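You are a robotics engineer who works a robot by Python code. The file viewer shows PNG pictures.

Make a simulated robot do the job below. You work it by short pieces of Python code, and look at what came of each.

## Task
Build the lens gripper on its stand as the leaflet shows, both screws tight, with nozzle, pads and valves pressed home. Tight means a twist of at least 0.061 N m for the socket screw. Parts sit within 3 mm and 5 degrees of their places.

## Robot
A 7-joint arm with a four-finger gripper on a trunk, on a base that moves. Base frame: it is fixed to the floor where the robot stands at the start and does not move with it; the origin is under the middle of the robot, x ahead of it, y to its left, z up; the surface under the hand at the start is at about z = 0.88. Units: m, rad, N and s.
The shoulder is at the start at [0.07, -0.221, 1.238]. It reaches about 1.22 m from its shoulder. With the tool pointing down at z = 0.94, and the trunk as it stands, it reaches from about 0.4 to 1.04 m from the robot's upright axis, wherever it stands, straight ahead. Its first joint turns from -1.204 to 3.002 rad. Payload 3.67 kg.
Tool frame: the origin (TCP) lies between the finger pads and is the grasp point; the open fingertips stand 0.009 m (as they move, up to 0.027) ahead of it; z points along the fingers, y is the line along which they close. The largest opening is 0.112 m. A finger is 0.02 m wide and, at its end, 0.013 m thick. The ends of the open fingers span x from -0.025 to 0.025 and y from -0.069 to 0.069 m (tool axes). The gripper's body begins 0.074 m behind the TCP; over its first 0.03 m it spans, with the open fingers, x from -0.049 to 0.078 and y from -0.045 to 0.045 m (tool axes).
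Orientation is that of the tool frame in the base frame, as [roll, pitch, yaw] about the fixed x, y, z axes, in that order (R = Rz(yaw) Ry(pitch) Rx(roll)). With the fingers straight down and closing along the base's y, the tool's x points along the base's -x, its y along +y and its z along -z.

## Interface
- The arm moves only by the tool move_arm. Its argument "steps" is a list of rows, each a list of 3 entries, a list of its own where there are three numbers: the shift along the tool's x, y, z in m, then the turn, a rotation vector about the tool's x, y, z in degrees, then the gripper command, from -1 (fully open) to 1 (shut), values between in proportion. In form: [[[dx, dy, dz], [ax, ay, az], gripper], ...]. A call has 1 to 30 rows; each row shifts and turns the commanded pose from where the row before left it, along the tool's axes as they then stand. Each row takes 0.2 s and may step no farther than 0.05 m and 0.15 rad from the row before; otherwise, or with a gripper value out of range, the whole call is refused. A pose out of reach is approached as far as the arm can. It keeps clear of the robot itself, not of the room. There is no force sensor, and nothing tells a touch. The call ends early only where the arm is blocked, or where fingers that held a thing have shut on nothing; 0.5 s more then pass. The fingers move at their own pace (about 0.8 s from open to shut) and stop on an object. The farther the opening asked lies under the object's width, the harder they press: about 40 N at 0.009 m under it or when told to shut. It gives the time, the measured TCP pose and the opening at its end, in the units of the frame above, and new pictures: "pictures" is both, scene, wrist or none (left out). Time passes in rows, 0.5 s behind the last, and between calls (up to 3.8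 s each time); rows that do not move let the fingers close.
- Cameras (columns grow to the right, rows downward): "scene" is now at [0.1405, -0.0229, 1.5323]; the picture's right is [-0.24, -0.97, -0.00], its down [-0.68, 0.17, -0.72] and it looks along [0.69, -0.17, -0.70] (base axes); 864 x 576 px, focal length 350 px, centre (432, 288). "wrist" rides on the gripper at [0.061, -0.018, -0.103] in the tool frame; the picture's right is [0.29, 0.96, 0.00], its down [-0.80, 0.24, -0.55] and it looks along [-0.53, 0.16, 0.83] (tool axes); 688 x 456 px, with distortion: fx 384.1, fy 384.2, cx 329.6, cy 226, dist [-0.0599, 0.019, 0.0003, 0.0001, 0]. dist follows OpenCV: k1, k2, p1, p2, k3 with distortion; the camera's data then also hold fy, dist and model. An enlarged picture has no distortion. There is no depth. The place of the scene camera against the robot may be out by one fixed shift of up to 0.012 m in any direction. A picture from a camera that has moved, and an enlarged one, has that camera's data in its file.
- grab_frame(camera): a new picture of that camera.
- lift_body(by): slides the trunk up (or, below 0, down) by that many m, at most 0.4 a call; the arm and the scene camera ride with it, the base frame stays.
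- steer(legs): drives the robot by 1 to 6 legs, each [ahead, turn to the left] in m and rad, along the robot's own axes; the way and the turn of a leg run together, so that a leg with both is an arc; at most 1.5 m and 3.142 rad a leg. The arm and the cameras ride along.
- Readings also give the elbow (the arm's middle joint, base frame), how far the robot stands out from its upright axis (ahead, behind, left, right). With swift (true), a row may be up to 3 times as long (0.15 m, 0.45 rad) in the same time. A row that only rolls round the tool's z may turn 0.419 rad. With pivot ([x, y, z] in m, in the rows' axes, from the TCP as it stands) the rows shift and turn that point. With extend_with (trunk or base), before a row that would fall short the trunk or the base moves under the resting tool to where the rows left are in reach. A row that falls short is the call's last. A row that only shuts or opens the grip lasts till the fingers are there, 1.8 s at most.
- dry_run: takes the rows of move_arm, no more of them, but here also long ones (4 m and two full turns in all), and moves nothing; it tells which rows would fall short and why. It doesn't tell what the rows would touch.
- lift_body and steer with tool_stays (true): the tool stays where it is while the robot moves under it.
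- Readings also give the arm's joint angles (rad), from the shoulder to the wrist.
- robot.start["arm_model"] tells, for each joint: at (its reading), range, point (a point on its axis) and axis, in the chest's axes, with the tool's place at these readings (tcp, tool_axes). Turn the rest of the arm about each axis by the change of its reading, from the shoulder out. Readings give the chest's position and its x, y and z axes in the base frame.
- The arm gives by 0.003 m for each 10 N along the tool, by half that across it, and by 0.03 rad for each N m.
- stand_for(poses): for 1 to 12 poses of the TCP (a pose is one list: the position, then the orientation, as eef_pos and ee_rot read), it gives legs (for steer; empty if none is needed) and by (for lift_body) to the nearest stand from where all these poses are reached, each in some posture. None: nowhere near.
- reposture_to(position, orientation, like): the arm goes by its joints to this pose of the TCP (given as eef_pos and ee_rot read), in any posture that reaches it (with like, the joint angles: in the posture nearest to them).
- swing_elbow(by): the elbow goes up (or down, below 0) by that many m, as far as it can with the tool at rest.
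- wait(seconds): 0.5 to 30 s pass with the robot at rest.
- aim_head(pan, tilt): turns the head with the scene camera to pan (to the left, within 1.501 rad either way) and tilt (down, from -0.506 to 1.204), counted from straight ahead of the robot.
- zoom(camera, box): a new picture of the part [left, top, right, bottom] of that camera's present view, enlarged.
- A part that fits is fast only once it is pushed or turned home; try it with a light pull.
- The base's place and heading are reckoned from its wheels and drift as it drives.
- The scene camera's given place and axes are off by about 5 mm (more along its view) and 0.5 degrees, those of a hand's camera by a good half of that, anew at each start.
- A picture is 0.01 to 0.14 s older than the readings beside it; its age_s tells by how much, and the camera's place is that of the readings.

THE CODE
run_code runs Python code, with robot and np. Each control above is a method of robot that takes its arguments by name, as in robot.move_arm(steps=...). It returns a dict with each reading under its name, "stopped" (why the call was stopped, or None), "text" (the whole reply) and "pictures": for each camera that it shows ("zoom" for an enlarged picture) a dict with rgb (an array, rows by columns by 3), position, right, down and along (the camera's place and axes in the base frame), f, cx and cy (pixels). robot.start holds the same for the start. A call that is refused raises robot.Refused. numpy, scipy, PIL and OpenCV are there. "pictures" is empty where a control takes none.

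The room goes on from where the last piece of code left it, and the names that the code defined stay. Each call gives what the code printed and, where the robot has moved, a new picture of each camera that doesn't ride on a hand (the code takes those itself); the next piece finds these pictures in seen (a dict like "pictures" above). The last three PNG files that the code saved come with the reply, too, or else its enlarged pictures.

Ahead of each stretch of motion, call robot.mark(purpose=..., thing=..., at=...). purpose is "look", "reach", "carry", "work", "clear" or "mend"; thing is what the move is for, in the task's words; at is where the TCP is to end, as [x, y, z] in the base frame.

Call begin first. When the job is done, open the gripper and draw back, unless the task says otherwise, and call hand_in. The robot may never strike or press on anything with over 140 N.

Request:
begin()

```text
The code runs in /workdir/runs/start0.
clock: 0.0
eef_pos: [0.5999, -0.4215, 1.1822]
ee_rot: [3.14, -0.001, 3.141]
opening: 0.1118
joint angles: [2.81, 0.054, -0.386, 2.03, 0.106, -0.787, -0.459]
elbow: [0.27, -0.2646, 1.7167]
trunk travel left (down, up): [-0.686, 0.154]
robot x, y, heading: [0.0012, 0.0023, -0.003]
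stands out: [0.669, 0.28, 0.3, 0.5]
chest position: [0.0001, 0.0003, 1.239]
chest axes: [[1.0, 0.0, -0.0001], [0.0, 1.0, 0.0004], [0.0001, -0.0004, 1.0]]
head pan, tilt: [-0.243, 0.773]
at 0 s; pictures: scene
```

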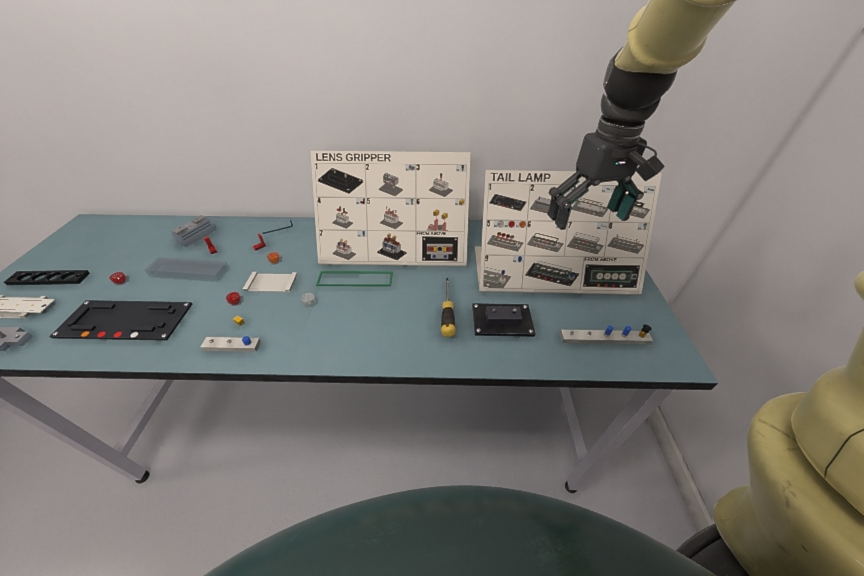

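```python
print(robot.start.keys())
print(robot.start['arm_model'])
from PIL import Image
def Z(box,name,cam='scene'):
    r=robot.zoom(camera=cam,box=box)
    p=r['pictures']['zoom']
    Image.fromarray(p['rgb']).save(name+'.png')
    return p
p=Z([300,145,480,270],'leaf')
print(p['rgb'].shape,{k:v for k,v in p.items() if k!='rgb'})
```

```text
dict_keys(['stopped', 'text', 'clock', 'eef_pos', 'ee_rot', 'opening', 'joint angles', 'elbow', 'trunk travel left (down, up)', 'robot x, y, heading', 'stands out', 'chest position', 'chest axes', 'head pan, tilt', 'pictures', 'arm_model'])
{'at': [2.80928, 0.05428, -0.38642, 2.02982, 0.10681, -0.78627, -0.4585], 'range': [[-1.15192, 2.96706], [-0.40143, 2.56563], [-2.56563, 2.56563], [0.03491, 2.51327], [-2.86234, 2.86234], [-2.00713, 2.00713], [-3.00197, 3.00197]], 'point': [[0.0698, -0.1357, 0.0001], [0.0698, -0.221, 0.0002], [0.1206, -0.2294, 0.1474], [0.2709, -0.2628, 0.4793], [0.3931, -0.3188, 0.3965], [0.6003, -0.4212, 0.166], [0.6003, -0.4212, 0.111]], 'axis': [[0.0, -1.0, 0.0004], [0.9454, -0.0001, -0.3261], [0.3256, -0.0539, 0.944], [0.3726, 0.9249, -0.0757], [0.6347, -0.3135, -0.7063], [-0.4427, -0.8967, 0.0002], [0.0002, -0.0003, -1.0]], 'slides': [False, False, False, False, False, False, False], 'tcp': [0.6004, -0.4212, -0.0555], 'tool_axes': [[-1.0, 0.0, -0.0002], [0.0, 1.0, -0.0003], [0.0002, -0.0003, -1.0]]}
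(576, 864, 3) {'position': array([ 0.1405, -0.0229,  1.5323]), 'right': array([-2.400e-01, -9.708e-01, -3.000e-04]), 'down': array([-0.6784,  0.168 , -0.7153]), 'along': array([ 0.6944, -0.1715, -0.6988]), 'f': 1613.7, 'cx': 625.5, 'cy': 658.9, 'age_s': 0.117}
at 0 s; pictures: leaf.png
```

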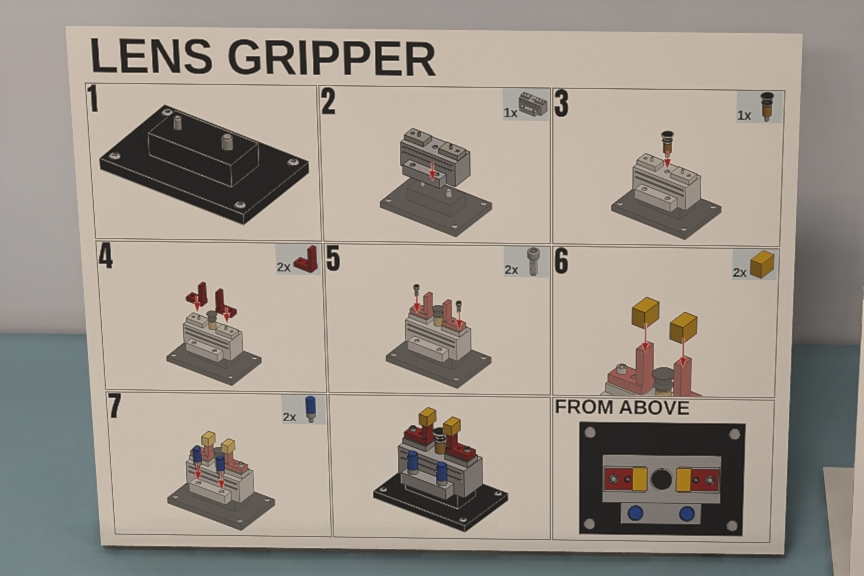

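```python
def ZZ(boxes,name,cam='scene',cols=2):
    ims=[robot.zoom(camera=cam,box=b)['pictures']['zoom']['rgb'] for b in boxes]
    while len(ims)%cols: ims.append(np.zeros_like(ims[0]))
    Image.fromarray(np.vstack([np.hstack(ims[i:i+cols]) for i in range(0,len(ims),cols)])).save(name+'.png')
ZZ([[315,162,369,198],[365,162,419,198],[415,163,469,199],[315,195,369,231]],'a')
ZZ([[365,196,419,232],[415,197,469,233],[315,228,369,264],[365,229,419,265]],'b')
p=Z([415,230,469,266],'c')
```

```text
at 0 s; pictures: a.png, b.png, c.png
```

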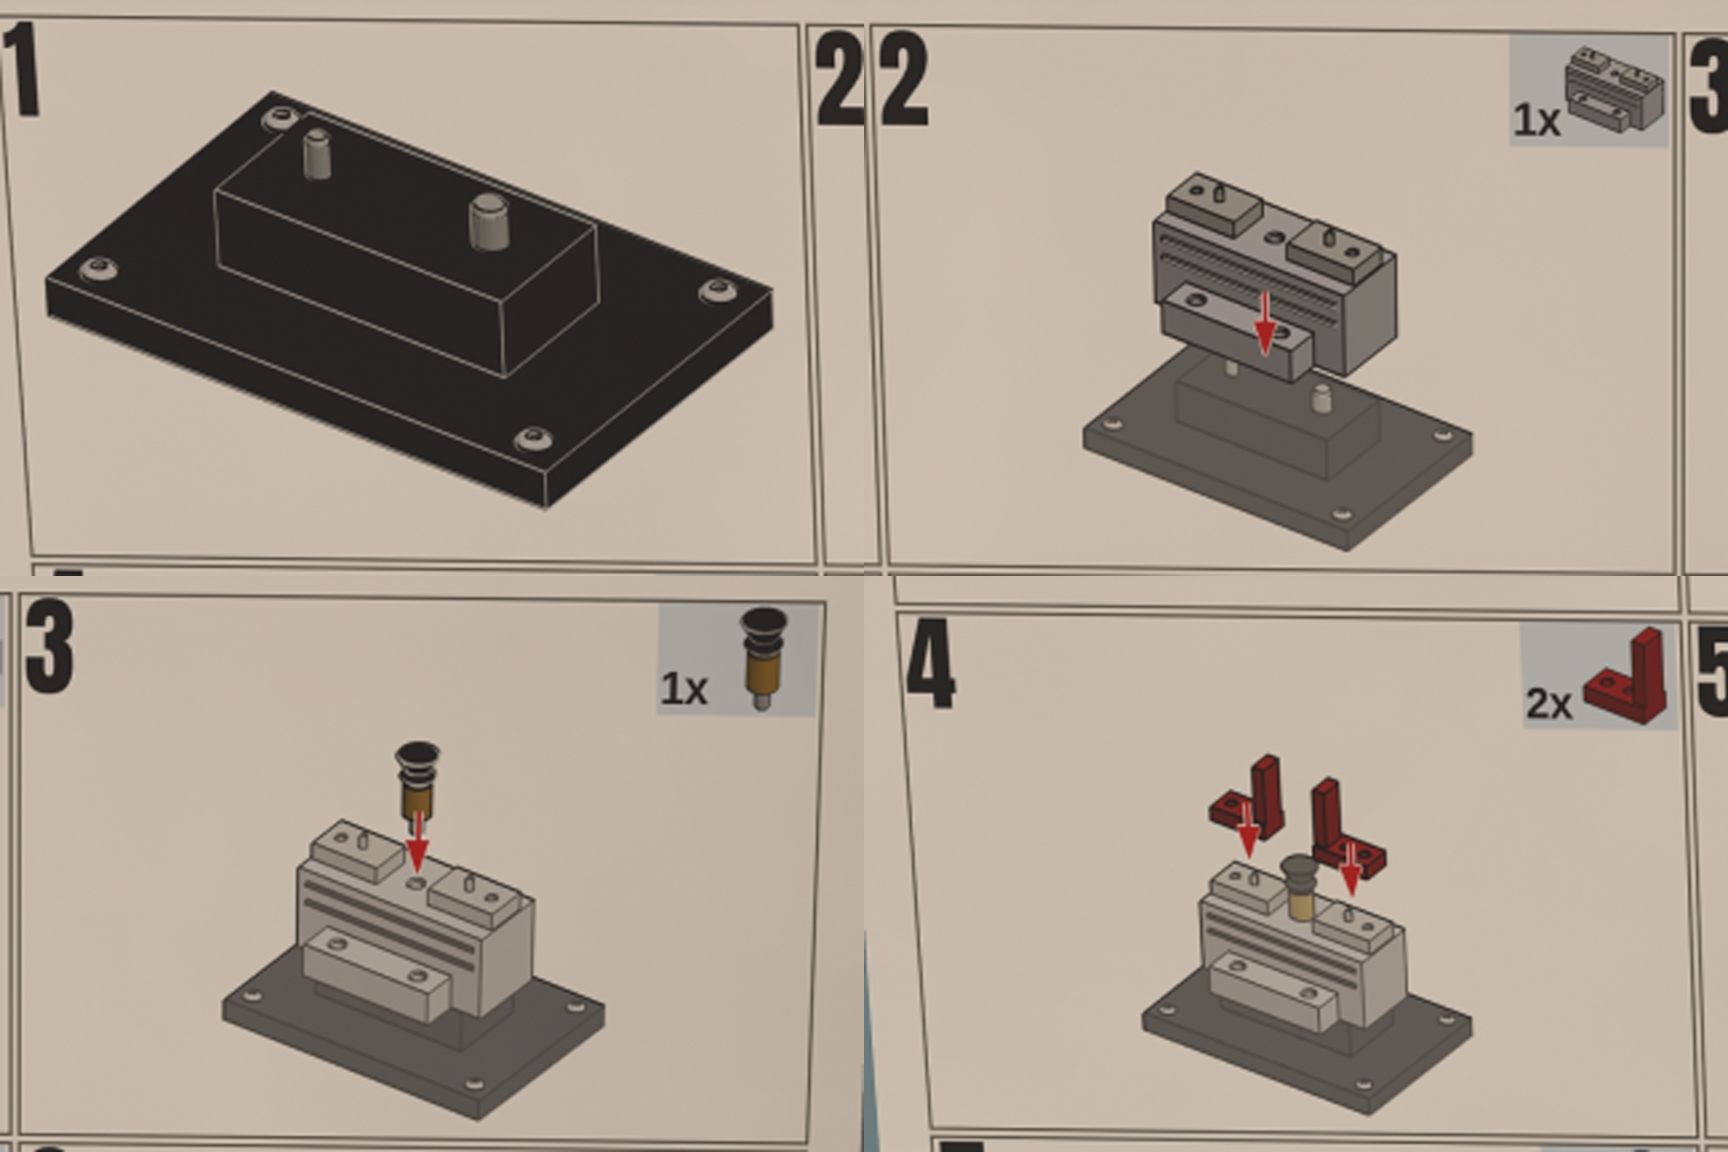

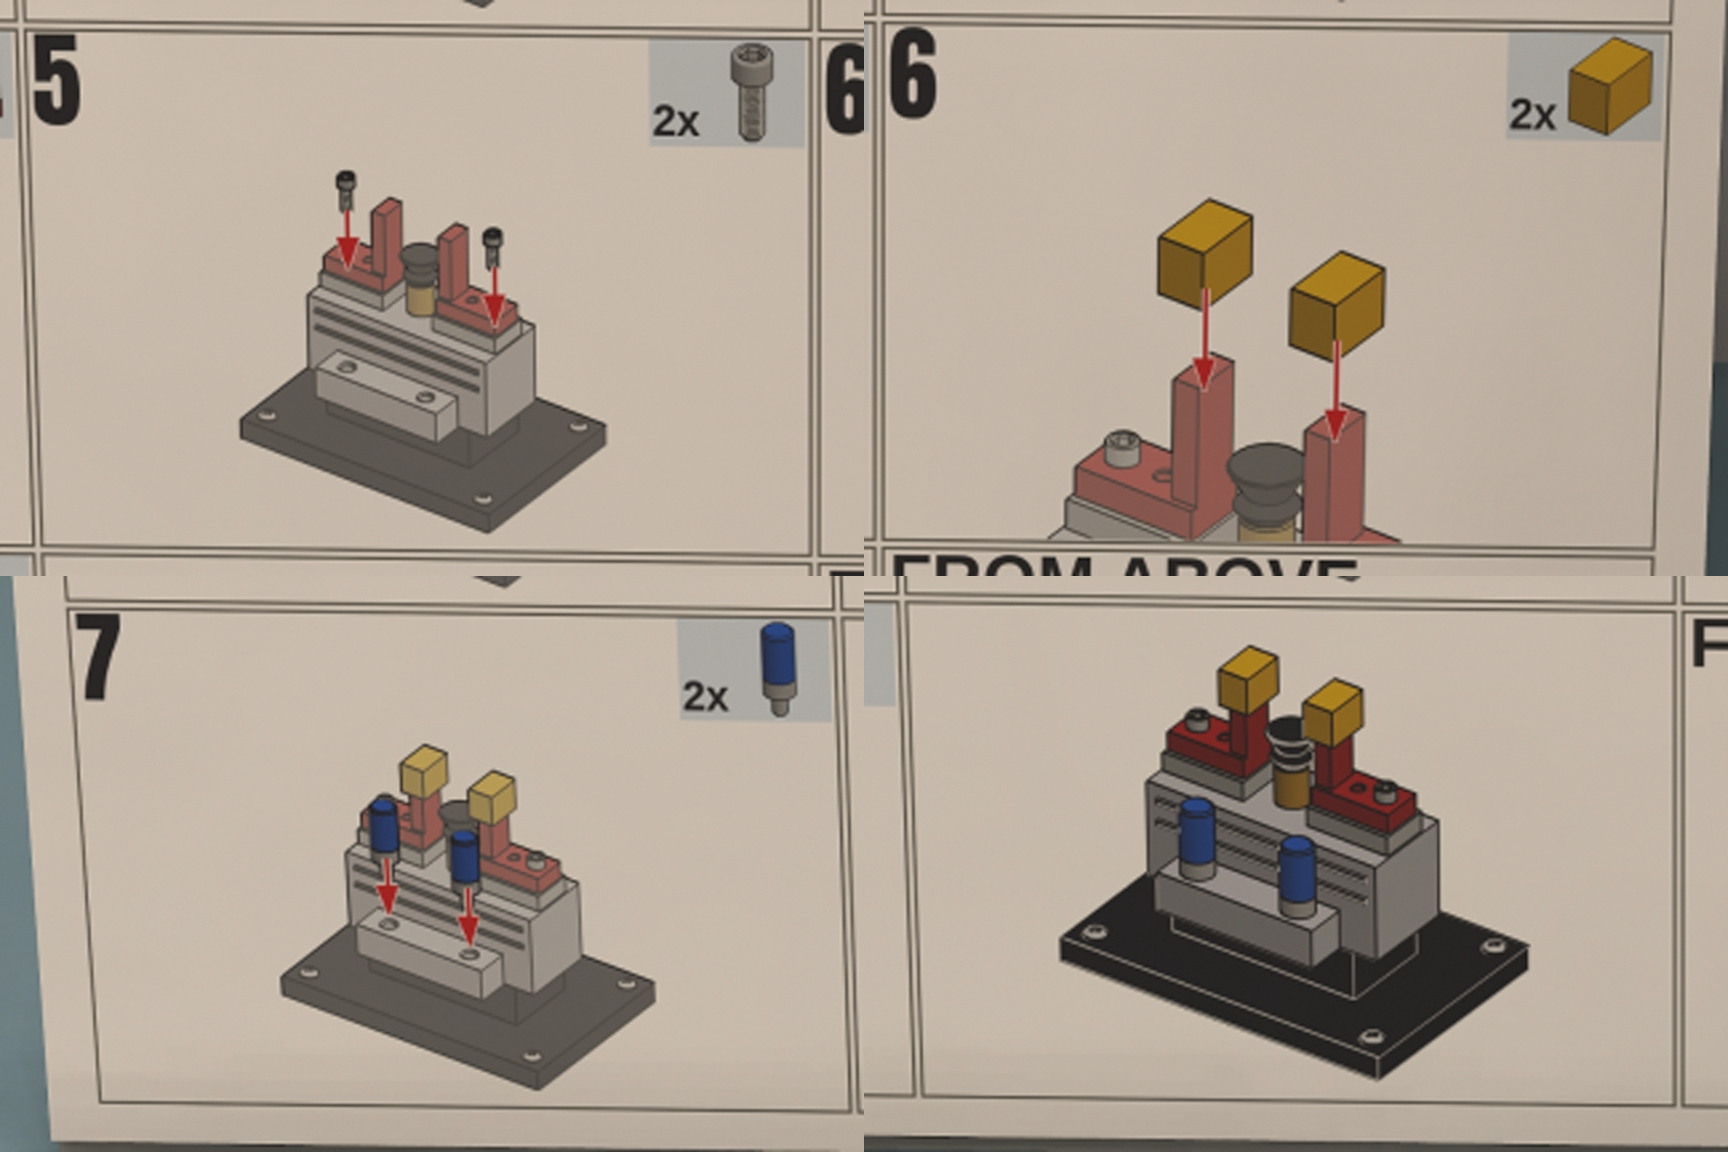

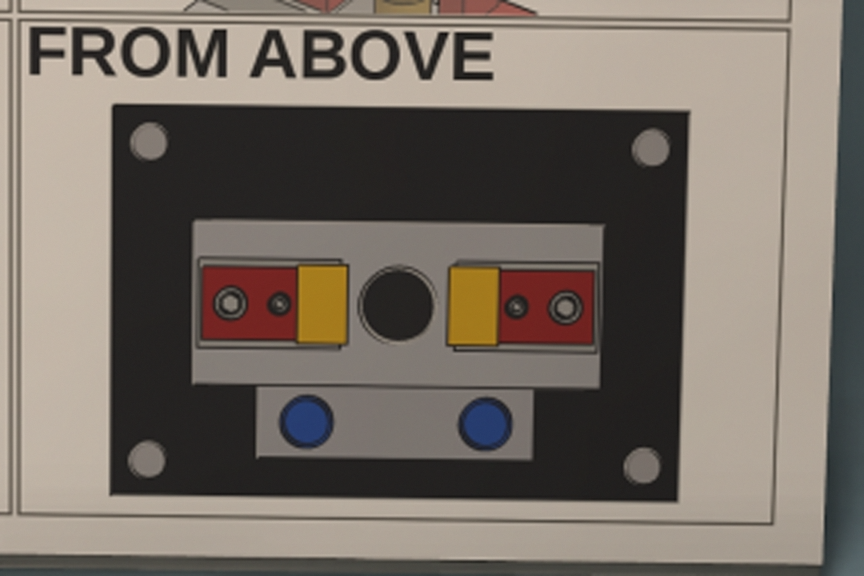

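```python
ZZ([[430,270,550,350],[550,290,670,370],[160,205,310,305],[180,280,330,380]],'a')
ZZ([[0,250,120,330],[0,290,120,370],[60,240,240,360],[475,165,675,298]],'b')
```

```text
at 0 s; pictures: a.png, b.png
```

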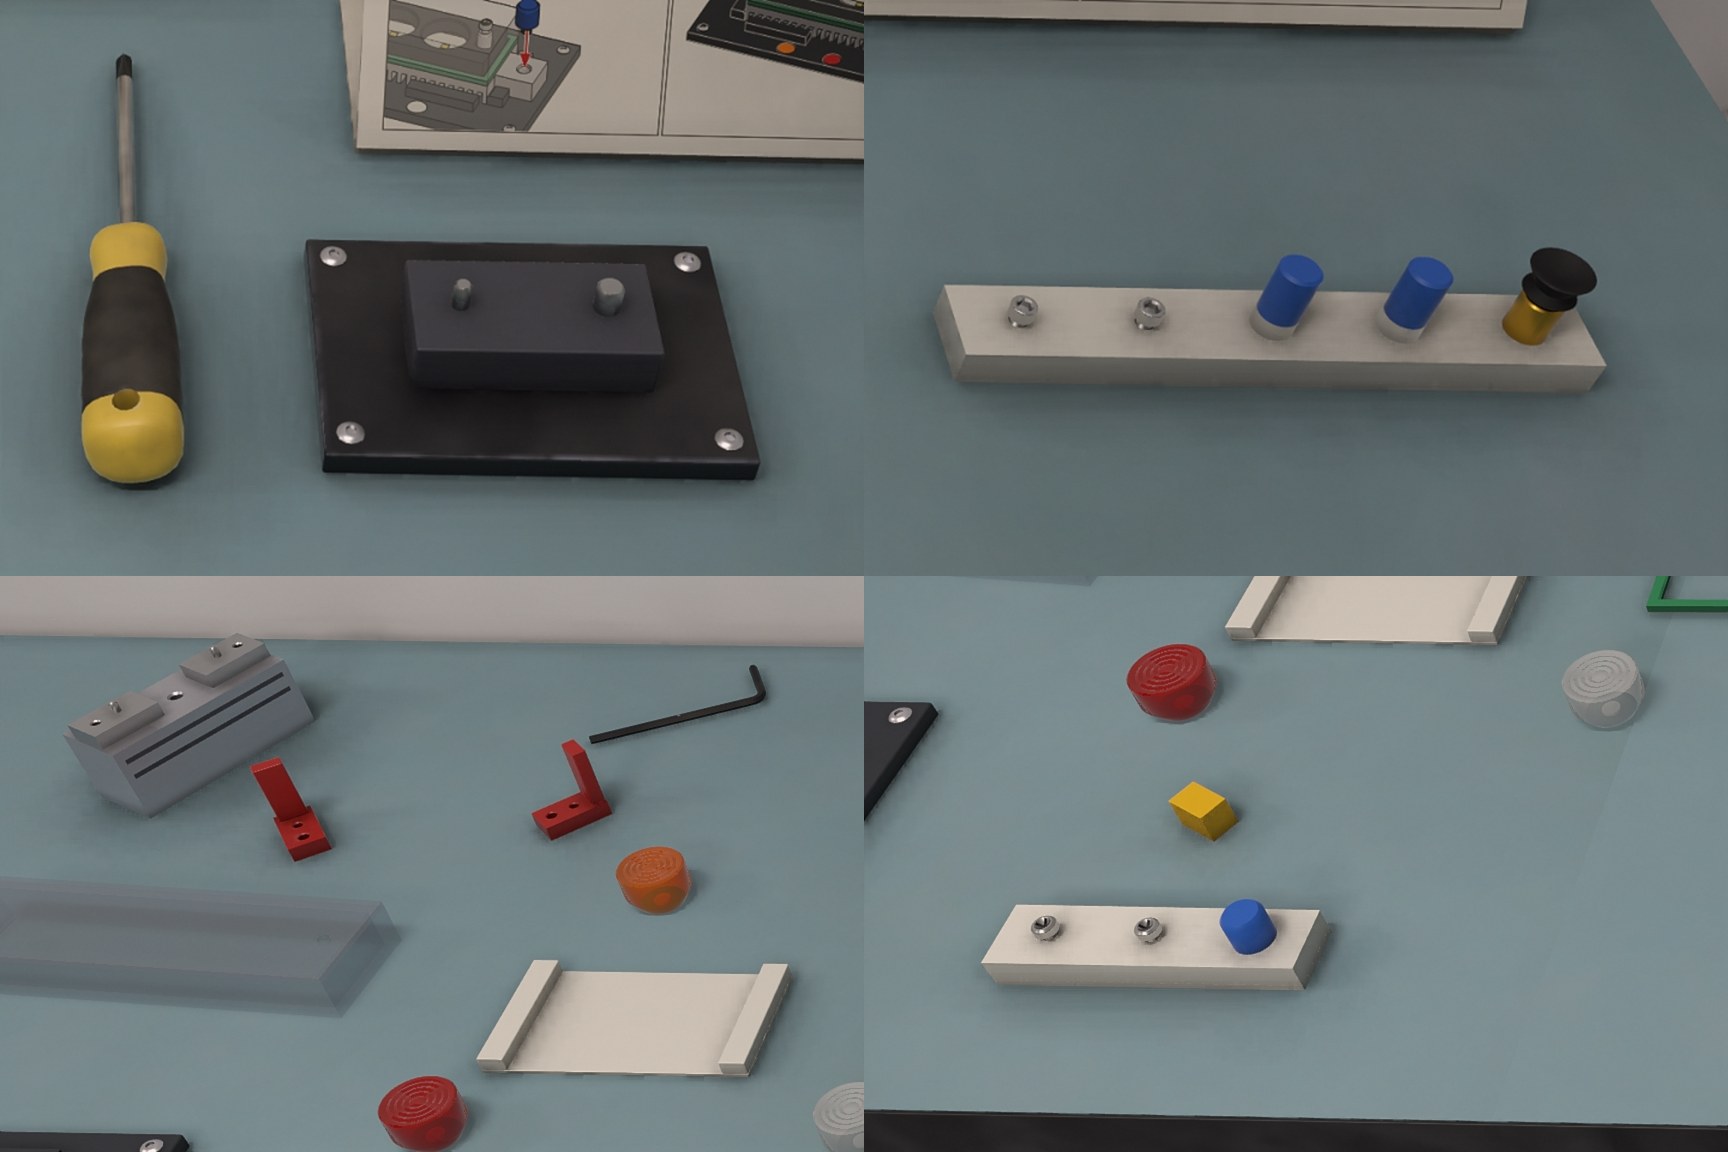

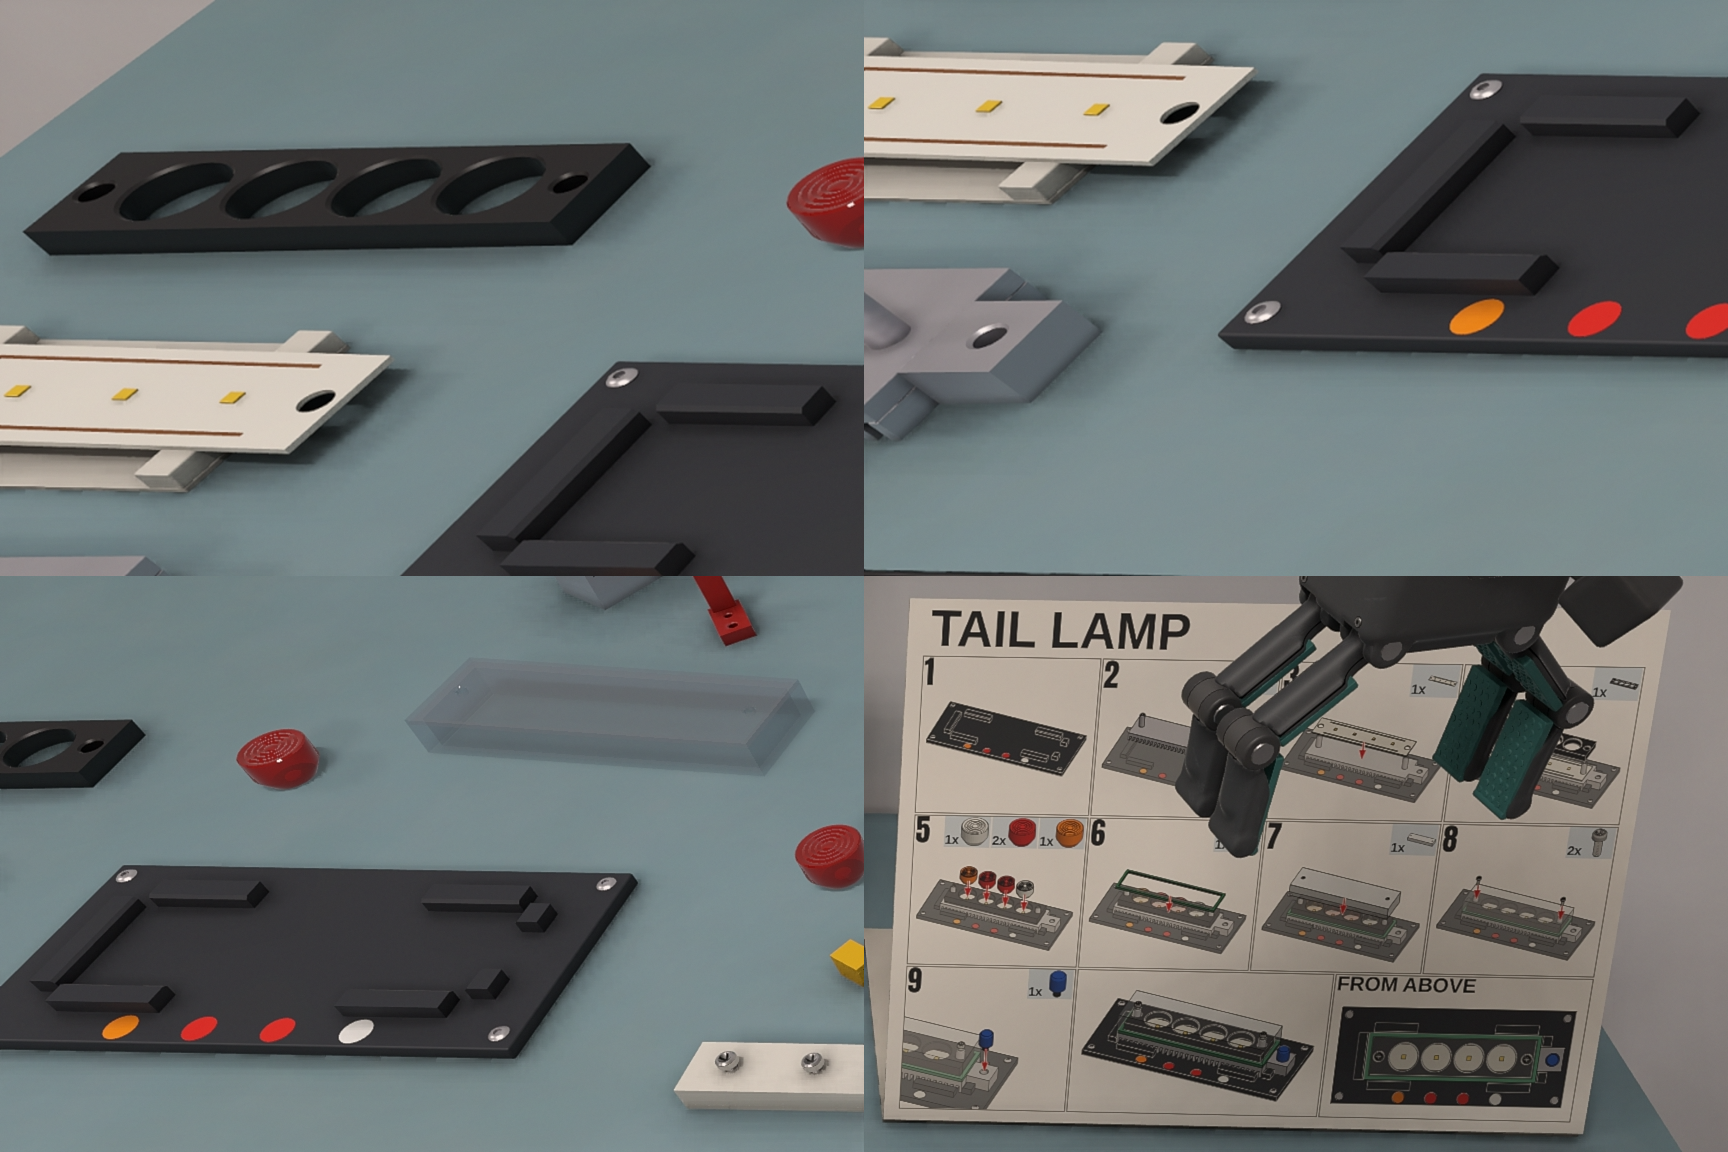

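```python
import cv2
from scipy.spatial.transform import Rotation as Rot
def ray(p,u,v):
    if p.get('dist') is not None:
        K=np.array([[p['f'],0,p['cx']],[0,p.get('fy',p['f']),p['cy']],[0,0,1]])
        x,y=cv2.undistortPoints(np.array([[[u,v]]],float),K,np.array(p['dist'],float))[0,0]
    else:
        x=(u-p['cx'])/p['f'];y=(v-p['cy'])/p['f']
    d=np.array(p['along'])+x*np.array(p['right'])+y*np.array(p['down'])
    return np.array(p['position'],float),d/np.linalg.norm(d)
def onz(p,u,v,z):
    o,d=ray(p,u,v);return o+d*(z-o[2])/d[2]
def proj(p,P):
    q=np.asarray(P,float)-p['position']
    z=q@p['along'];x=q@p['right']/z;y=q@p['down']/z
    if p.get('dist') is not None:
        k1,k2,p1,p2,k3=p['dist'];r2=x*x+y*y;s=1+k1*r2+k2*r2*r2+k3*r2**3
        x,y=x*s+2*p1*x*y+p2*(r2+2*x*x),y*s+p1*(r2+2*y*y)+2*p2*x*y
    return np.stack([p['cx']+p['f']*x,p['cy']+p.get('fy',p['f'])*y],-1)
np.set_printoptions(precision=4,suppress=True,linewidth=150)
S0=robot.start['pictures']['scene']
for n,(u,v) in dict(FR=(717,384),FL=(0,371),BL=(79,214),stand=(504,322),rackL=(563,341),rackR=(652,343),body=(197,238),f1=(213,250),f2=(260,247),key=(277,229),pad=(239,323),leafL=(317,264),leafR=(467,267),leaf2L=(479,291),leaf2R=(642,294),sd=(448,320)).items():
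    print(n,onz(S0,u,v,0.88))
W0=robot.grab_frame(camera='wrist')['pictures']['wrist']
print({k:v for k,v in W0.items() if k!='rgb'})
Image.fromarray(W0['rgb']).save('w.png')
robot.mark(purpose='look',thing='pads',at=robot.start['eef_pos'])
r=robot.aim_head(pan=0.35,tilt=0.72)
print(r['text'])
```

```text
FR [ 0.3687 -0.69    0.88  ]
FL [0.764  0.7781 0.88  ]
BL [1.4272 0.8966 0.88  ]
stand [ 0.6322 -0.3241  0.88  ]
rackL [ 0.5461 -0.4344  0.88  ]
rackR [ 0.4919 -0.6299  0.88  ]
body [1.1819 0.4757 0.88  ]
f1 [1.1049 0.4155 0.88  ]
f2 [1.0864 0.2801 0.88  ]
key [1.1727 0.2365 0.88  ]
pad [0.7833 0.2992 0.88  ]
leafL [0.9635 0.1134 0.88  ]
leafR [ 0.8477 -0.3     0.88  ]
leaf2L [ 0.7478 -0.3008  0.88  ]
leaf2R [ 0.6347 -0.7115  0.88  ]
sd [ 0.671 -0.194  0.88 ]
{'position': array([ 0.5406, -0.4399,  1.2862]), 'right': array([-0.2865,  0.9581, -0.0002]), 'down': array([0.7973, 0.2385, 0.5544]), 'along': array([ 0.5313,  0.1587, -0.8322]), 'f': 384.1, 'cx': 329.6, 'cy': 226.0, 'fy': 384.2, 'dist': array([-0.0599,  0.019 ,  0.0003,  0.0001,  0.    ]), 'model': 'radial', 'age_s': 0.114}
clock: 1.4
eef_pos: [0.5999, -0.4215, 1.1822]
ee_rot: [3.14, -0.001, 3.141]
opening: 0.1118
joint angles: [2.81, 0.054, -0.386, 2.03, 0.106, -0.787, -0.459]
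elbow: [0.27, -0.2646, 1.7167]
trunk travel left (down, up): [-0.686, 0.154]
robot x, y, heading: [0.0012, 0.0023, -0.003]
stands out: [0.669, 0.28, 0.3, 0.5]
chest position: [0.0001, 0.0003, 1.239]
chest axes: [[1.0, 0.0, -0.0001], [0.0, 1.0, 0.0004], [0.0001, -0.0004, 1.0]]
head pan, tilt: [0.351, 0.723]
at 1 s; pictures: scene, w.png
```

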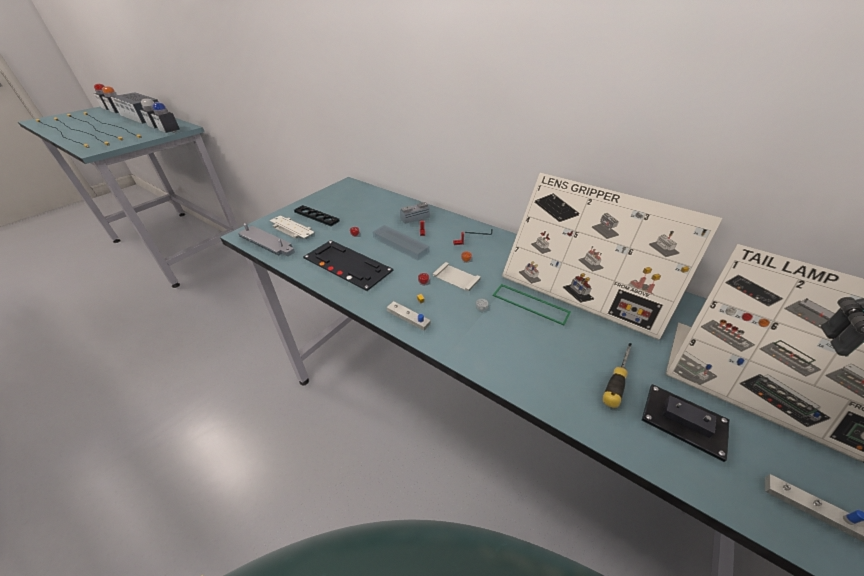

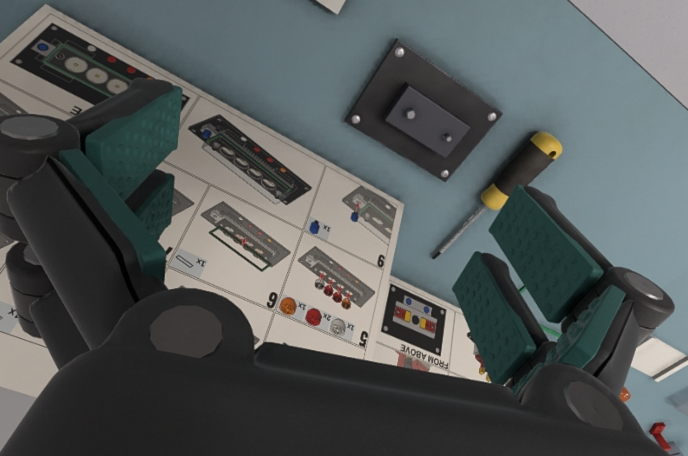

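```python
S1=seen['scene']
print({k:v for k,v in S1.items() if k!='rgb'})
ZZ([[215,170,375,277],[370,180,520,280],[290,230,440,330],[380,250,580,383]],'a')
ZZ([[388,195,448,235],[440,215,500,255],[400,280,445,310],[600,250,780,370]],'b')
```

```text
{'position': array([0.1401, 0.0322, 1.5372]), 'right': array([ 0.343 , -0.9393, -0.0004]), 'down': array([-0.6212, -0.2265, -0.7502]), 'along': array([ 0.7046,  0.2576, -0.6612]), 'f': 350.2, 'cx': 432.0, 'cy': 288.0, 'age_s': 0.116}
at 1 s; pictures: a.png, b.png
```

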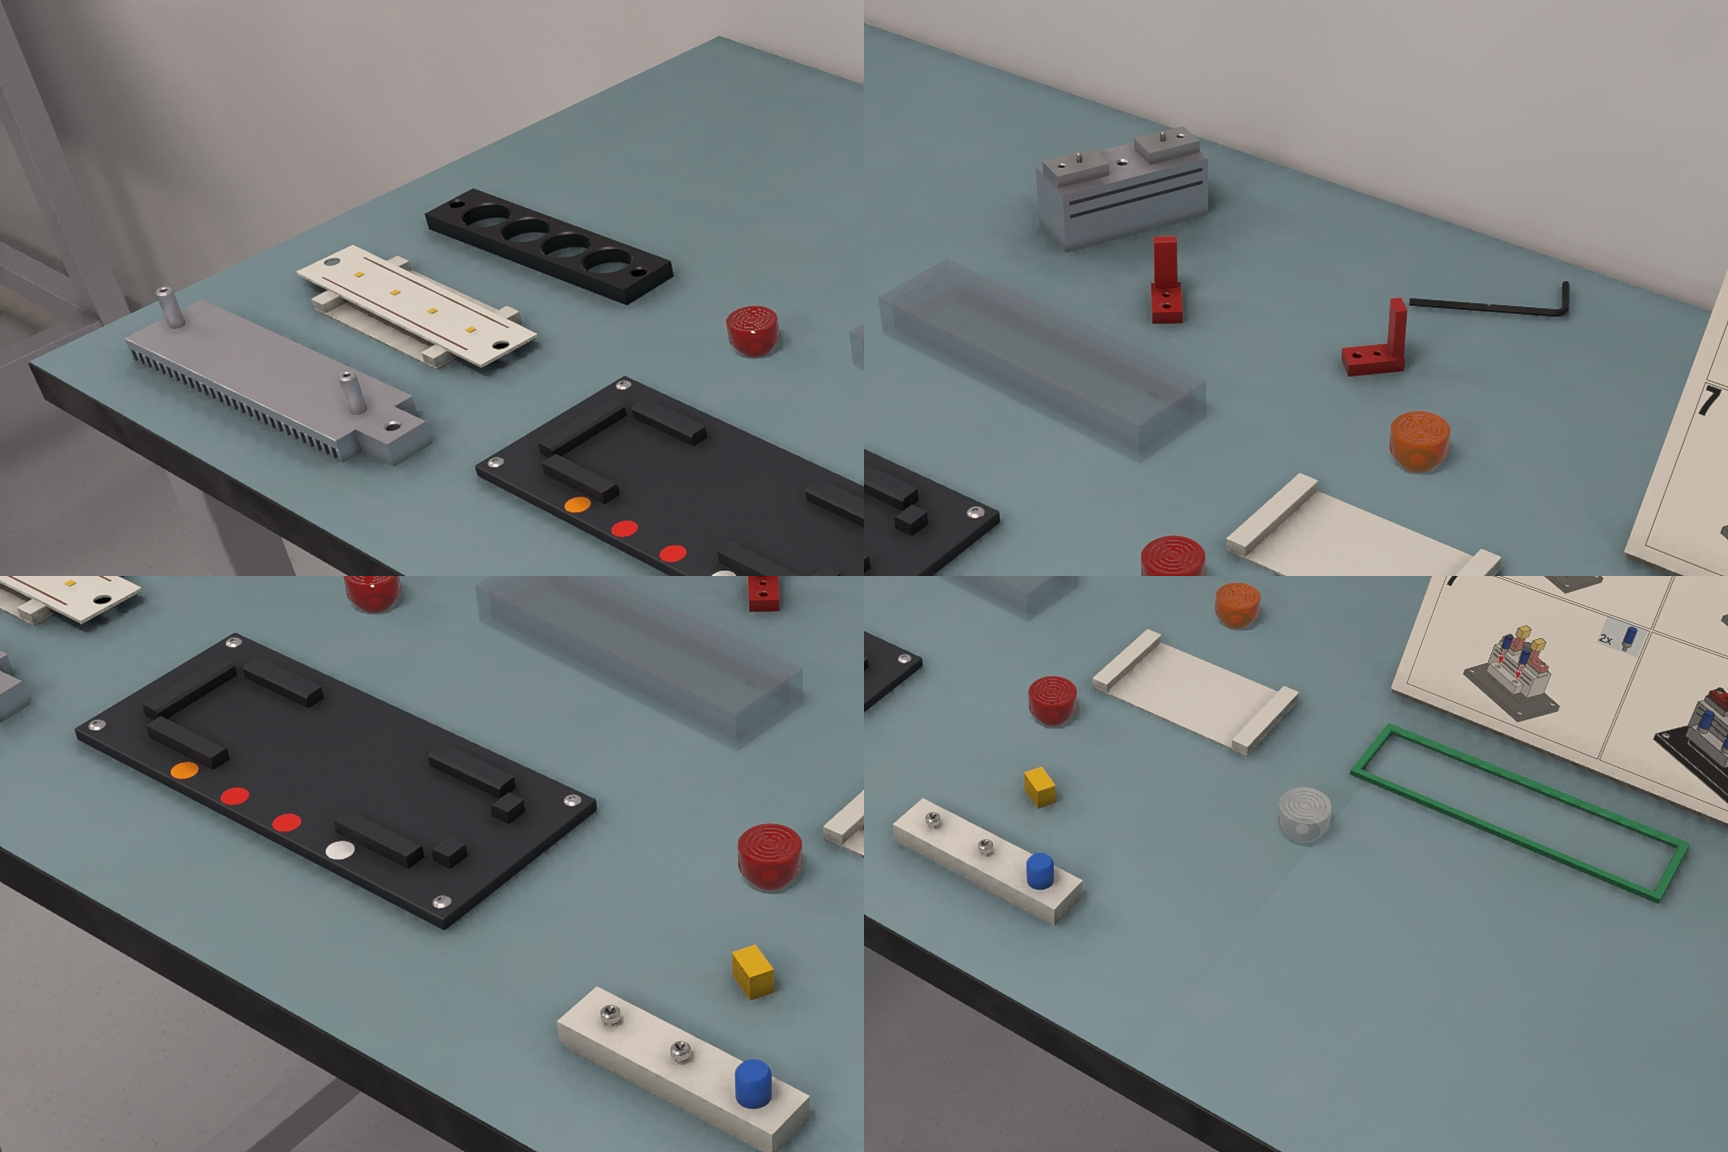

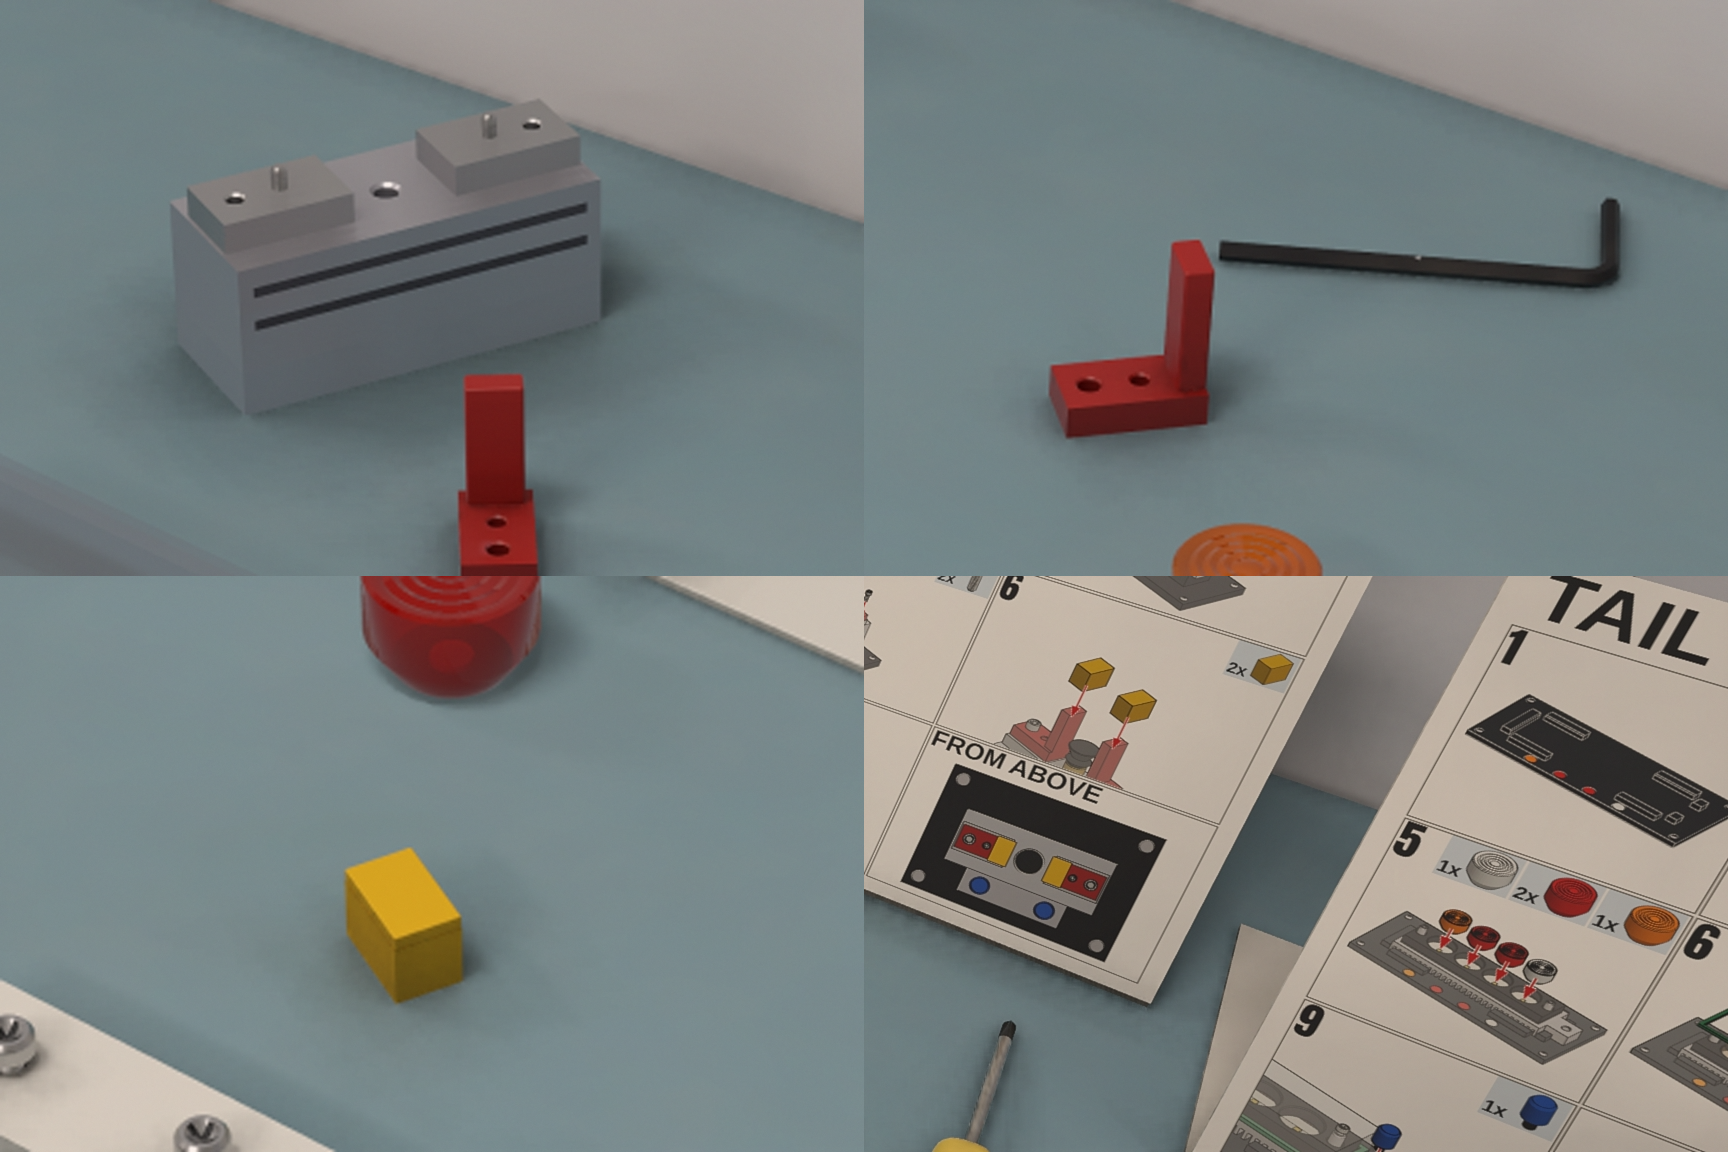

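```python
PICS={}
def Z(box,name,cam='scene',save=True):
    r=robot.zoom(camera=cam,box=[int(round(b)) for b in box])
    p=r['pictures']['zoom'];p['cam']=cam;p['rd']={k:v for k,v in r.items() if k not in('pictures','text')}
    PICS[name]=p
    if save: Image.fromarray(p['rgb']).save(name+'.png')
    return p
TH=-0.263
A=np.array([np.cos(TH),np.sin(TH),0]);B=np.array([-np.sin(TH),np.cos(TH),0])
def ab(P): return np.array([P@A,P@B,P[2]])
for n,(u,v) in dict(sk1=(135,183),sk2=(166,200),footL=(304,384)).items(): print(n,ab(onz(S1,u,v,0)))
for n,(u,v) in dict(footL=(143,482),footR=(571,491),skR=(690,520)).items(): print(n,ab(onz(S0,u,v,0)))
Z([630,380,750,465],'s_stand0')
Z([310,30,540,185],'w_stand0','wrist')
Z([762,468,842,521],'s_rack0')
print(PICS['w_stand0']['rd'],{k:v for k,v in PICS['w_stand0'].items() if k not in('rgb','rd')})
```

```text
sk1 [1.1411 4.4384 0.    ]
sk2 [1.1431 3.8054 0.    ]
footL [0.5788 1.1789 0.    ]
footL [0.5769 1.1791 0.    ]
footR [ 0.5796 -0.5224  0.    ]
skR [ 0.491  -0.9406  0.    ]
{'stopped': None, '2.81 times; it has an f, cx and cy of its own': ''} {'position': array([ 0.5406, -0.4399,  1.2862]), 'right': array([-0.2865,  0.9581, -0.0002]), 'down': array([0.7973, 0.2385, 0.5544]), 'along': array([ 0.5313,  0.1587, -0.8322]), 'f': 1079.7, 'cx': 67.3, 'cy': 567.4, 'age_s': 0.113, 'cam': 'wrist'}
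at 1 s; pictures: s_stand0.png, w_stand0.png, s_rack0.png
```

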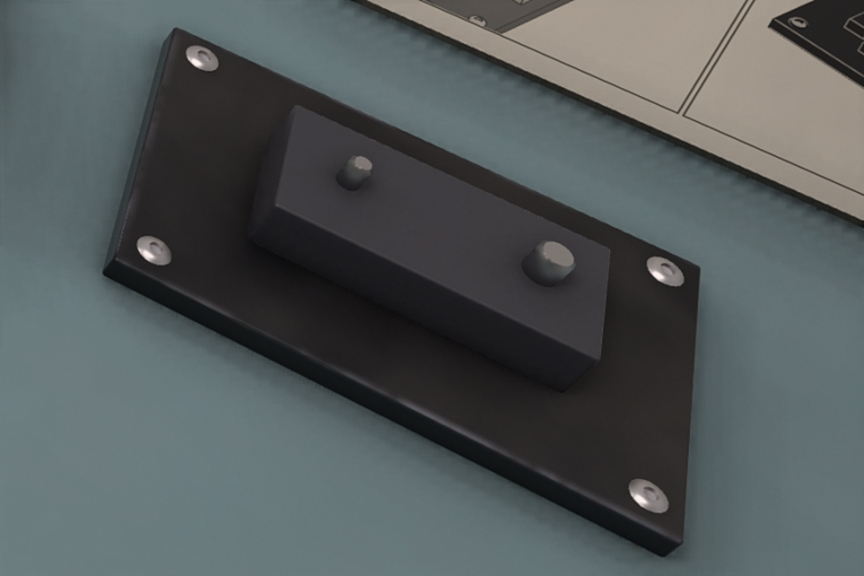

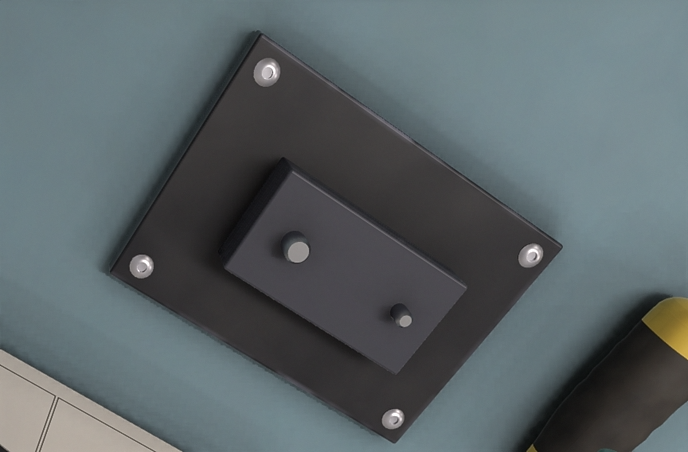

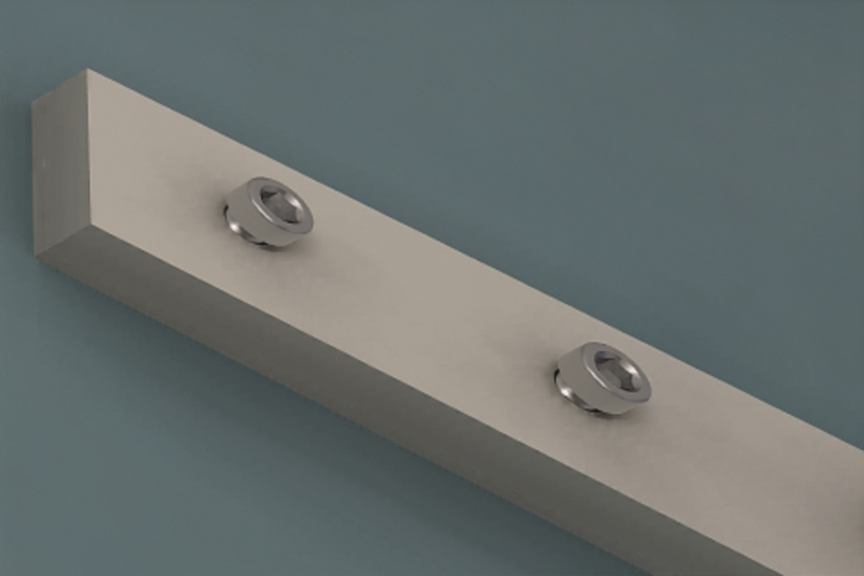

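```python
def tri(obs):
    M=np.zeros((3,3));b=np.zeros(3);rs=[]
    for p,u,v in obs:
        o,d=ray(p,u,v);Q=np.eye(3)-np.outer(d,d);M+=Q;b+=Q@o;rs.append((o,Q))
    X=np.linalg.solve(M,b)
    return X,max(np.linalg.norm(Q@(X-o)) for o,Q in rs)
s,w=PICS['s_stand0'],PICS['w_stand0']
pts0=dict(scBL=((202,57),(394,420)),scFL=((154,249),(533,256)),scBR=((667,270),(142,267)),scFR=((651,494),(268,73)),pinS=((361,163),(405,321)),pinL=((556,254),(298,251)),
 bBL=((296,106),(398,373)),bFL=((275,205),(467,288)),bFR=((600,359),(292,168)),bBR=((610,251),(225,267)),bFRb=((564,390),(283,158)),pFR=((683,542),(262,35)),pFRb=((664,557),(257,30)),pBR=((700,267),(111,272)),pBL=((176,28),(396,441)),pFL=((116,258),(563,245)))
for n,(a_,b_) in pts0.items():
    X,e=tri([(s,*a_),(w,*b_)]);print(n,ab(X),round(e*1000,1))
# leaflets: bottom on table, top at the same b
for n,bt,tp in [('L1L',(317,264),(310,151)),('L2R',(642,294),(662,173))]:
    P=ab(onz(S0,*bt,0.88));o,d=ray(S0,*tp);t=(P[1]-o@B)/(d@B);print(n,P,ab(o+t*d))
AM=robot.start['arm_model']
qa=np.array(AM['at']);PT=np.array(AM['point']);AX=np.array(AM['axis']);AX/=np.linalg.norm(AX,axis=1)[:,None];RNG=np.array(AM['range'])
def fk(q,allp=False):
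    R=np.eye(3);t=np.zeros(3);ps=[];axs=[]
    for i in range(7):
        ps.append(R@PT[i]+t);axs.append(R@AX[i])
        Ri=Rot.from_rotvec(AX[i]*(q[i]-qa[i])).as_matrix()
        t=t+R@(PT[i]-Ri@PT[i]);R=R@Ri
    P=R@np.array(AM['tcp'])+t;RR=R@np.array(AM['tool_axes']).T
    return (P,RR,np.array(ps),np.array(axs)) if allp else (P,RR)
print(fk(qa))
print(np.linalg.norm(PT[3]-PT[1]),np.linalg.norm(PT[5]-PT[3]))
def W(a,b,z): return A*a+B*b+np.array([0,0,z])
print(robot.stand_for(poses=[list(W(1.02,0.77,0.93))+[3.14,0,3.14],list(W(1.08,0.53,0.90))+[3.14,0,3.14],list(W(0.65,-0.46,0.92))+[3.14,0,3.14],list(W(0.69,-0.15,1.05))+[3.14,0,3.14]])['text'])
```

```text
scBL [ 0.7274 -0.0775  0.9012] 0.8
scFL [ 0.6518 -0.0779  0.9001] 0.8
scBR [ 0.7277 -0.1968  0.9024] 2.0
scFR [ 0.6527 -0.1976  0.9009] 2.2
pinS [ 0.6902 -0.1141  0.9284] 0.8
pinL [ 0.6902 -0.1612  0.9287] 1.2
bBL [ 0.708  -0.0987  0.9195] 0.7
bFL [ 0.6712 -0.099   0.9181] 0.9
bFR [ 0.671  -0.1769  0.9193] 1.4
bBR [ 0.7087 -0.1764  0.9197] 1.8
bFRb [ 0.6715 -0.1765  0.9011] 1.8
pFR [ 0.6447 -0.2059  0.8989] 2.4
pFRb [ 0.6447 -0.2062  0.8895] 2.2
pBR [ 0.7355 -0.205   0.901 ] 2.0
pBL [ 0.7347 -0.0695  0.8999] 0.3
pFL [ 0.6436 -0.0702  0.8983] 0.3
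L1L [0.9009 0.36   0.88  ] [1.0613 0.36   1.1397]
L2R [ 0.7978 -0.522   0.88  ] [ 0.9483 -0.522   1.1415]
(array([ 0.6004, -0.4212, -0.0555]), array([[-1.    ,  0.    ,  0.0002],
       [ 0.    ,  1.    , -0.0003],
       [-0.0002, -0.0003, -1.    ]]))
0.5212727309192378 0.4814060759899069
legs: [[0.0, 0.588], [0.5408, 0.0], [0.0, -0.588]]
by: 0.0
at 1 s; pictures: scene
```

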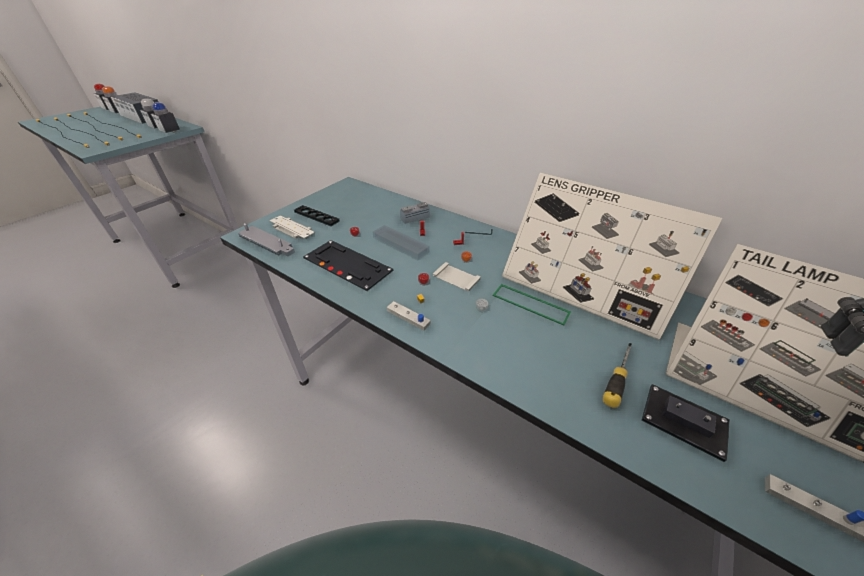

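```python
from scipy.optimize import least_squares
def Rz(t): return Rot.from_rotvec([0,0,t]).as_matrix()
def Rdown(phi):
    "tool down, tool x toward table-frame bearing phi (deg)"
    x=Rz(TH+np.radians(phi))@[1,0,0];z=np.array([0,0,-1.]);return np.column_stack([x,np.cross(z,x),z])
def ik(P,R,q0,wt=1e-3):
    f=lambda q:(lambda p,r:np.r_[p-P,0.3*Rot.from_matrix(r@R.T).as_rotvec(),wt*(q-q0)*[1,1,1,1,1,1,.1]])(*fk(q))
    s=least_squares(f,np.clip(q0,RNG[:,0]+.06,RNG[:,1]-.06),bounds=(RNG[:,0]+.05,RNG[:,1]-.05))
    return s.x,np.linalg.norm(s.fun[:6])
for (a_,b_,h) in [(0.21,0.42,8),(0.21,0.38,15),(0.22,0.45,0)]:
    Rb=Rz(TH+np.radians(h));c=W(a_,b_,1.239);print(a_,b_,h)
    for n,P in dict(body=W(1.005,.755,.93),bodyup=W(1.005,.755,1.03),key=W(1.07,.5,.9),pad=W(.67,.485,.91),stand=W(.69,-.14,1.0),noz=W(.635,-.45,.93)).items():
        q,e=ik(Rb.T@(P-c),Rb.T@Rdown(180),qa);print('  ',n,q.round(2),round(e,4))
```

```text
0.21 0.42 8
   body [ 2.02 -0.35  0.44  1.12 -0.32 -0.91  0.84] 0.0
   bodyup [ 2.16 -0.35  0.44  1.14 -0.22 -1.    0.78] 0.0
   key [ 2.1  -0.27  0.01  1.37  0.2  -0.72  0.23] 0.0
   pad [ 2.49 -0.34  0.39  2.33  0.13 -0.1   0.52] 0.0
   stand [ 2.72  0.4  -0.81  2.21  0.14 -0.37 -0.87] 0.0
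   noz [ 2.67  0.82 -1.08  1.62  0.17 -0.61 -1.24] 0.0
0.21 0.38 15
   body [ 2.04 -0.35  0.28  1.13 -0.12 -0.89  0.77] 0.0
   bodyup [ 2.17 -0.35  0.28  1.15 -0.05 -0.99  0.73] 0.0
   key [ 2.11 -0.2  -0.02  1.41  0.19 -0.69  0.27] 0.0
   pad [ 2.48 -0.31  0.36  2.33  0.13 -0.09  0.6 ] 0.0
   stand [ 2.79  0.42 -0.94  2.29  0.15 -0.32 -0.88] 0.0
   noz [ 2.79  0.83 -1.28  1.72  0.24 -0.55 -1.32] 0.0
0.22 0.45 0
   body [ 1.96 -0.35  0.67  1.1  -0.61 -0.98  0.95] 0.0
   bodyup [ 2.11 -0.35  0.67  1.11 -0.47 -1.06  0.89] 0.0
   key [ 2.09 -0.35  0.09  1.32  0.14 -0.74  0.24] 0.0
   pad [ 2.5  -0.35  0.48  2.31 -0.3  -0.11  0.89] 0.0
   stand [ 2.65  0.36 -0.67  2.14  0.13 -0.41 -0.86] 0.0
   noz [ 2.53  0.78 -0.87  1.55  0.11 -0.65 -1.18] 0.0
at 1 s; pictures: none, as the robot has not moved
```

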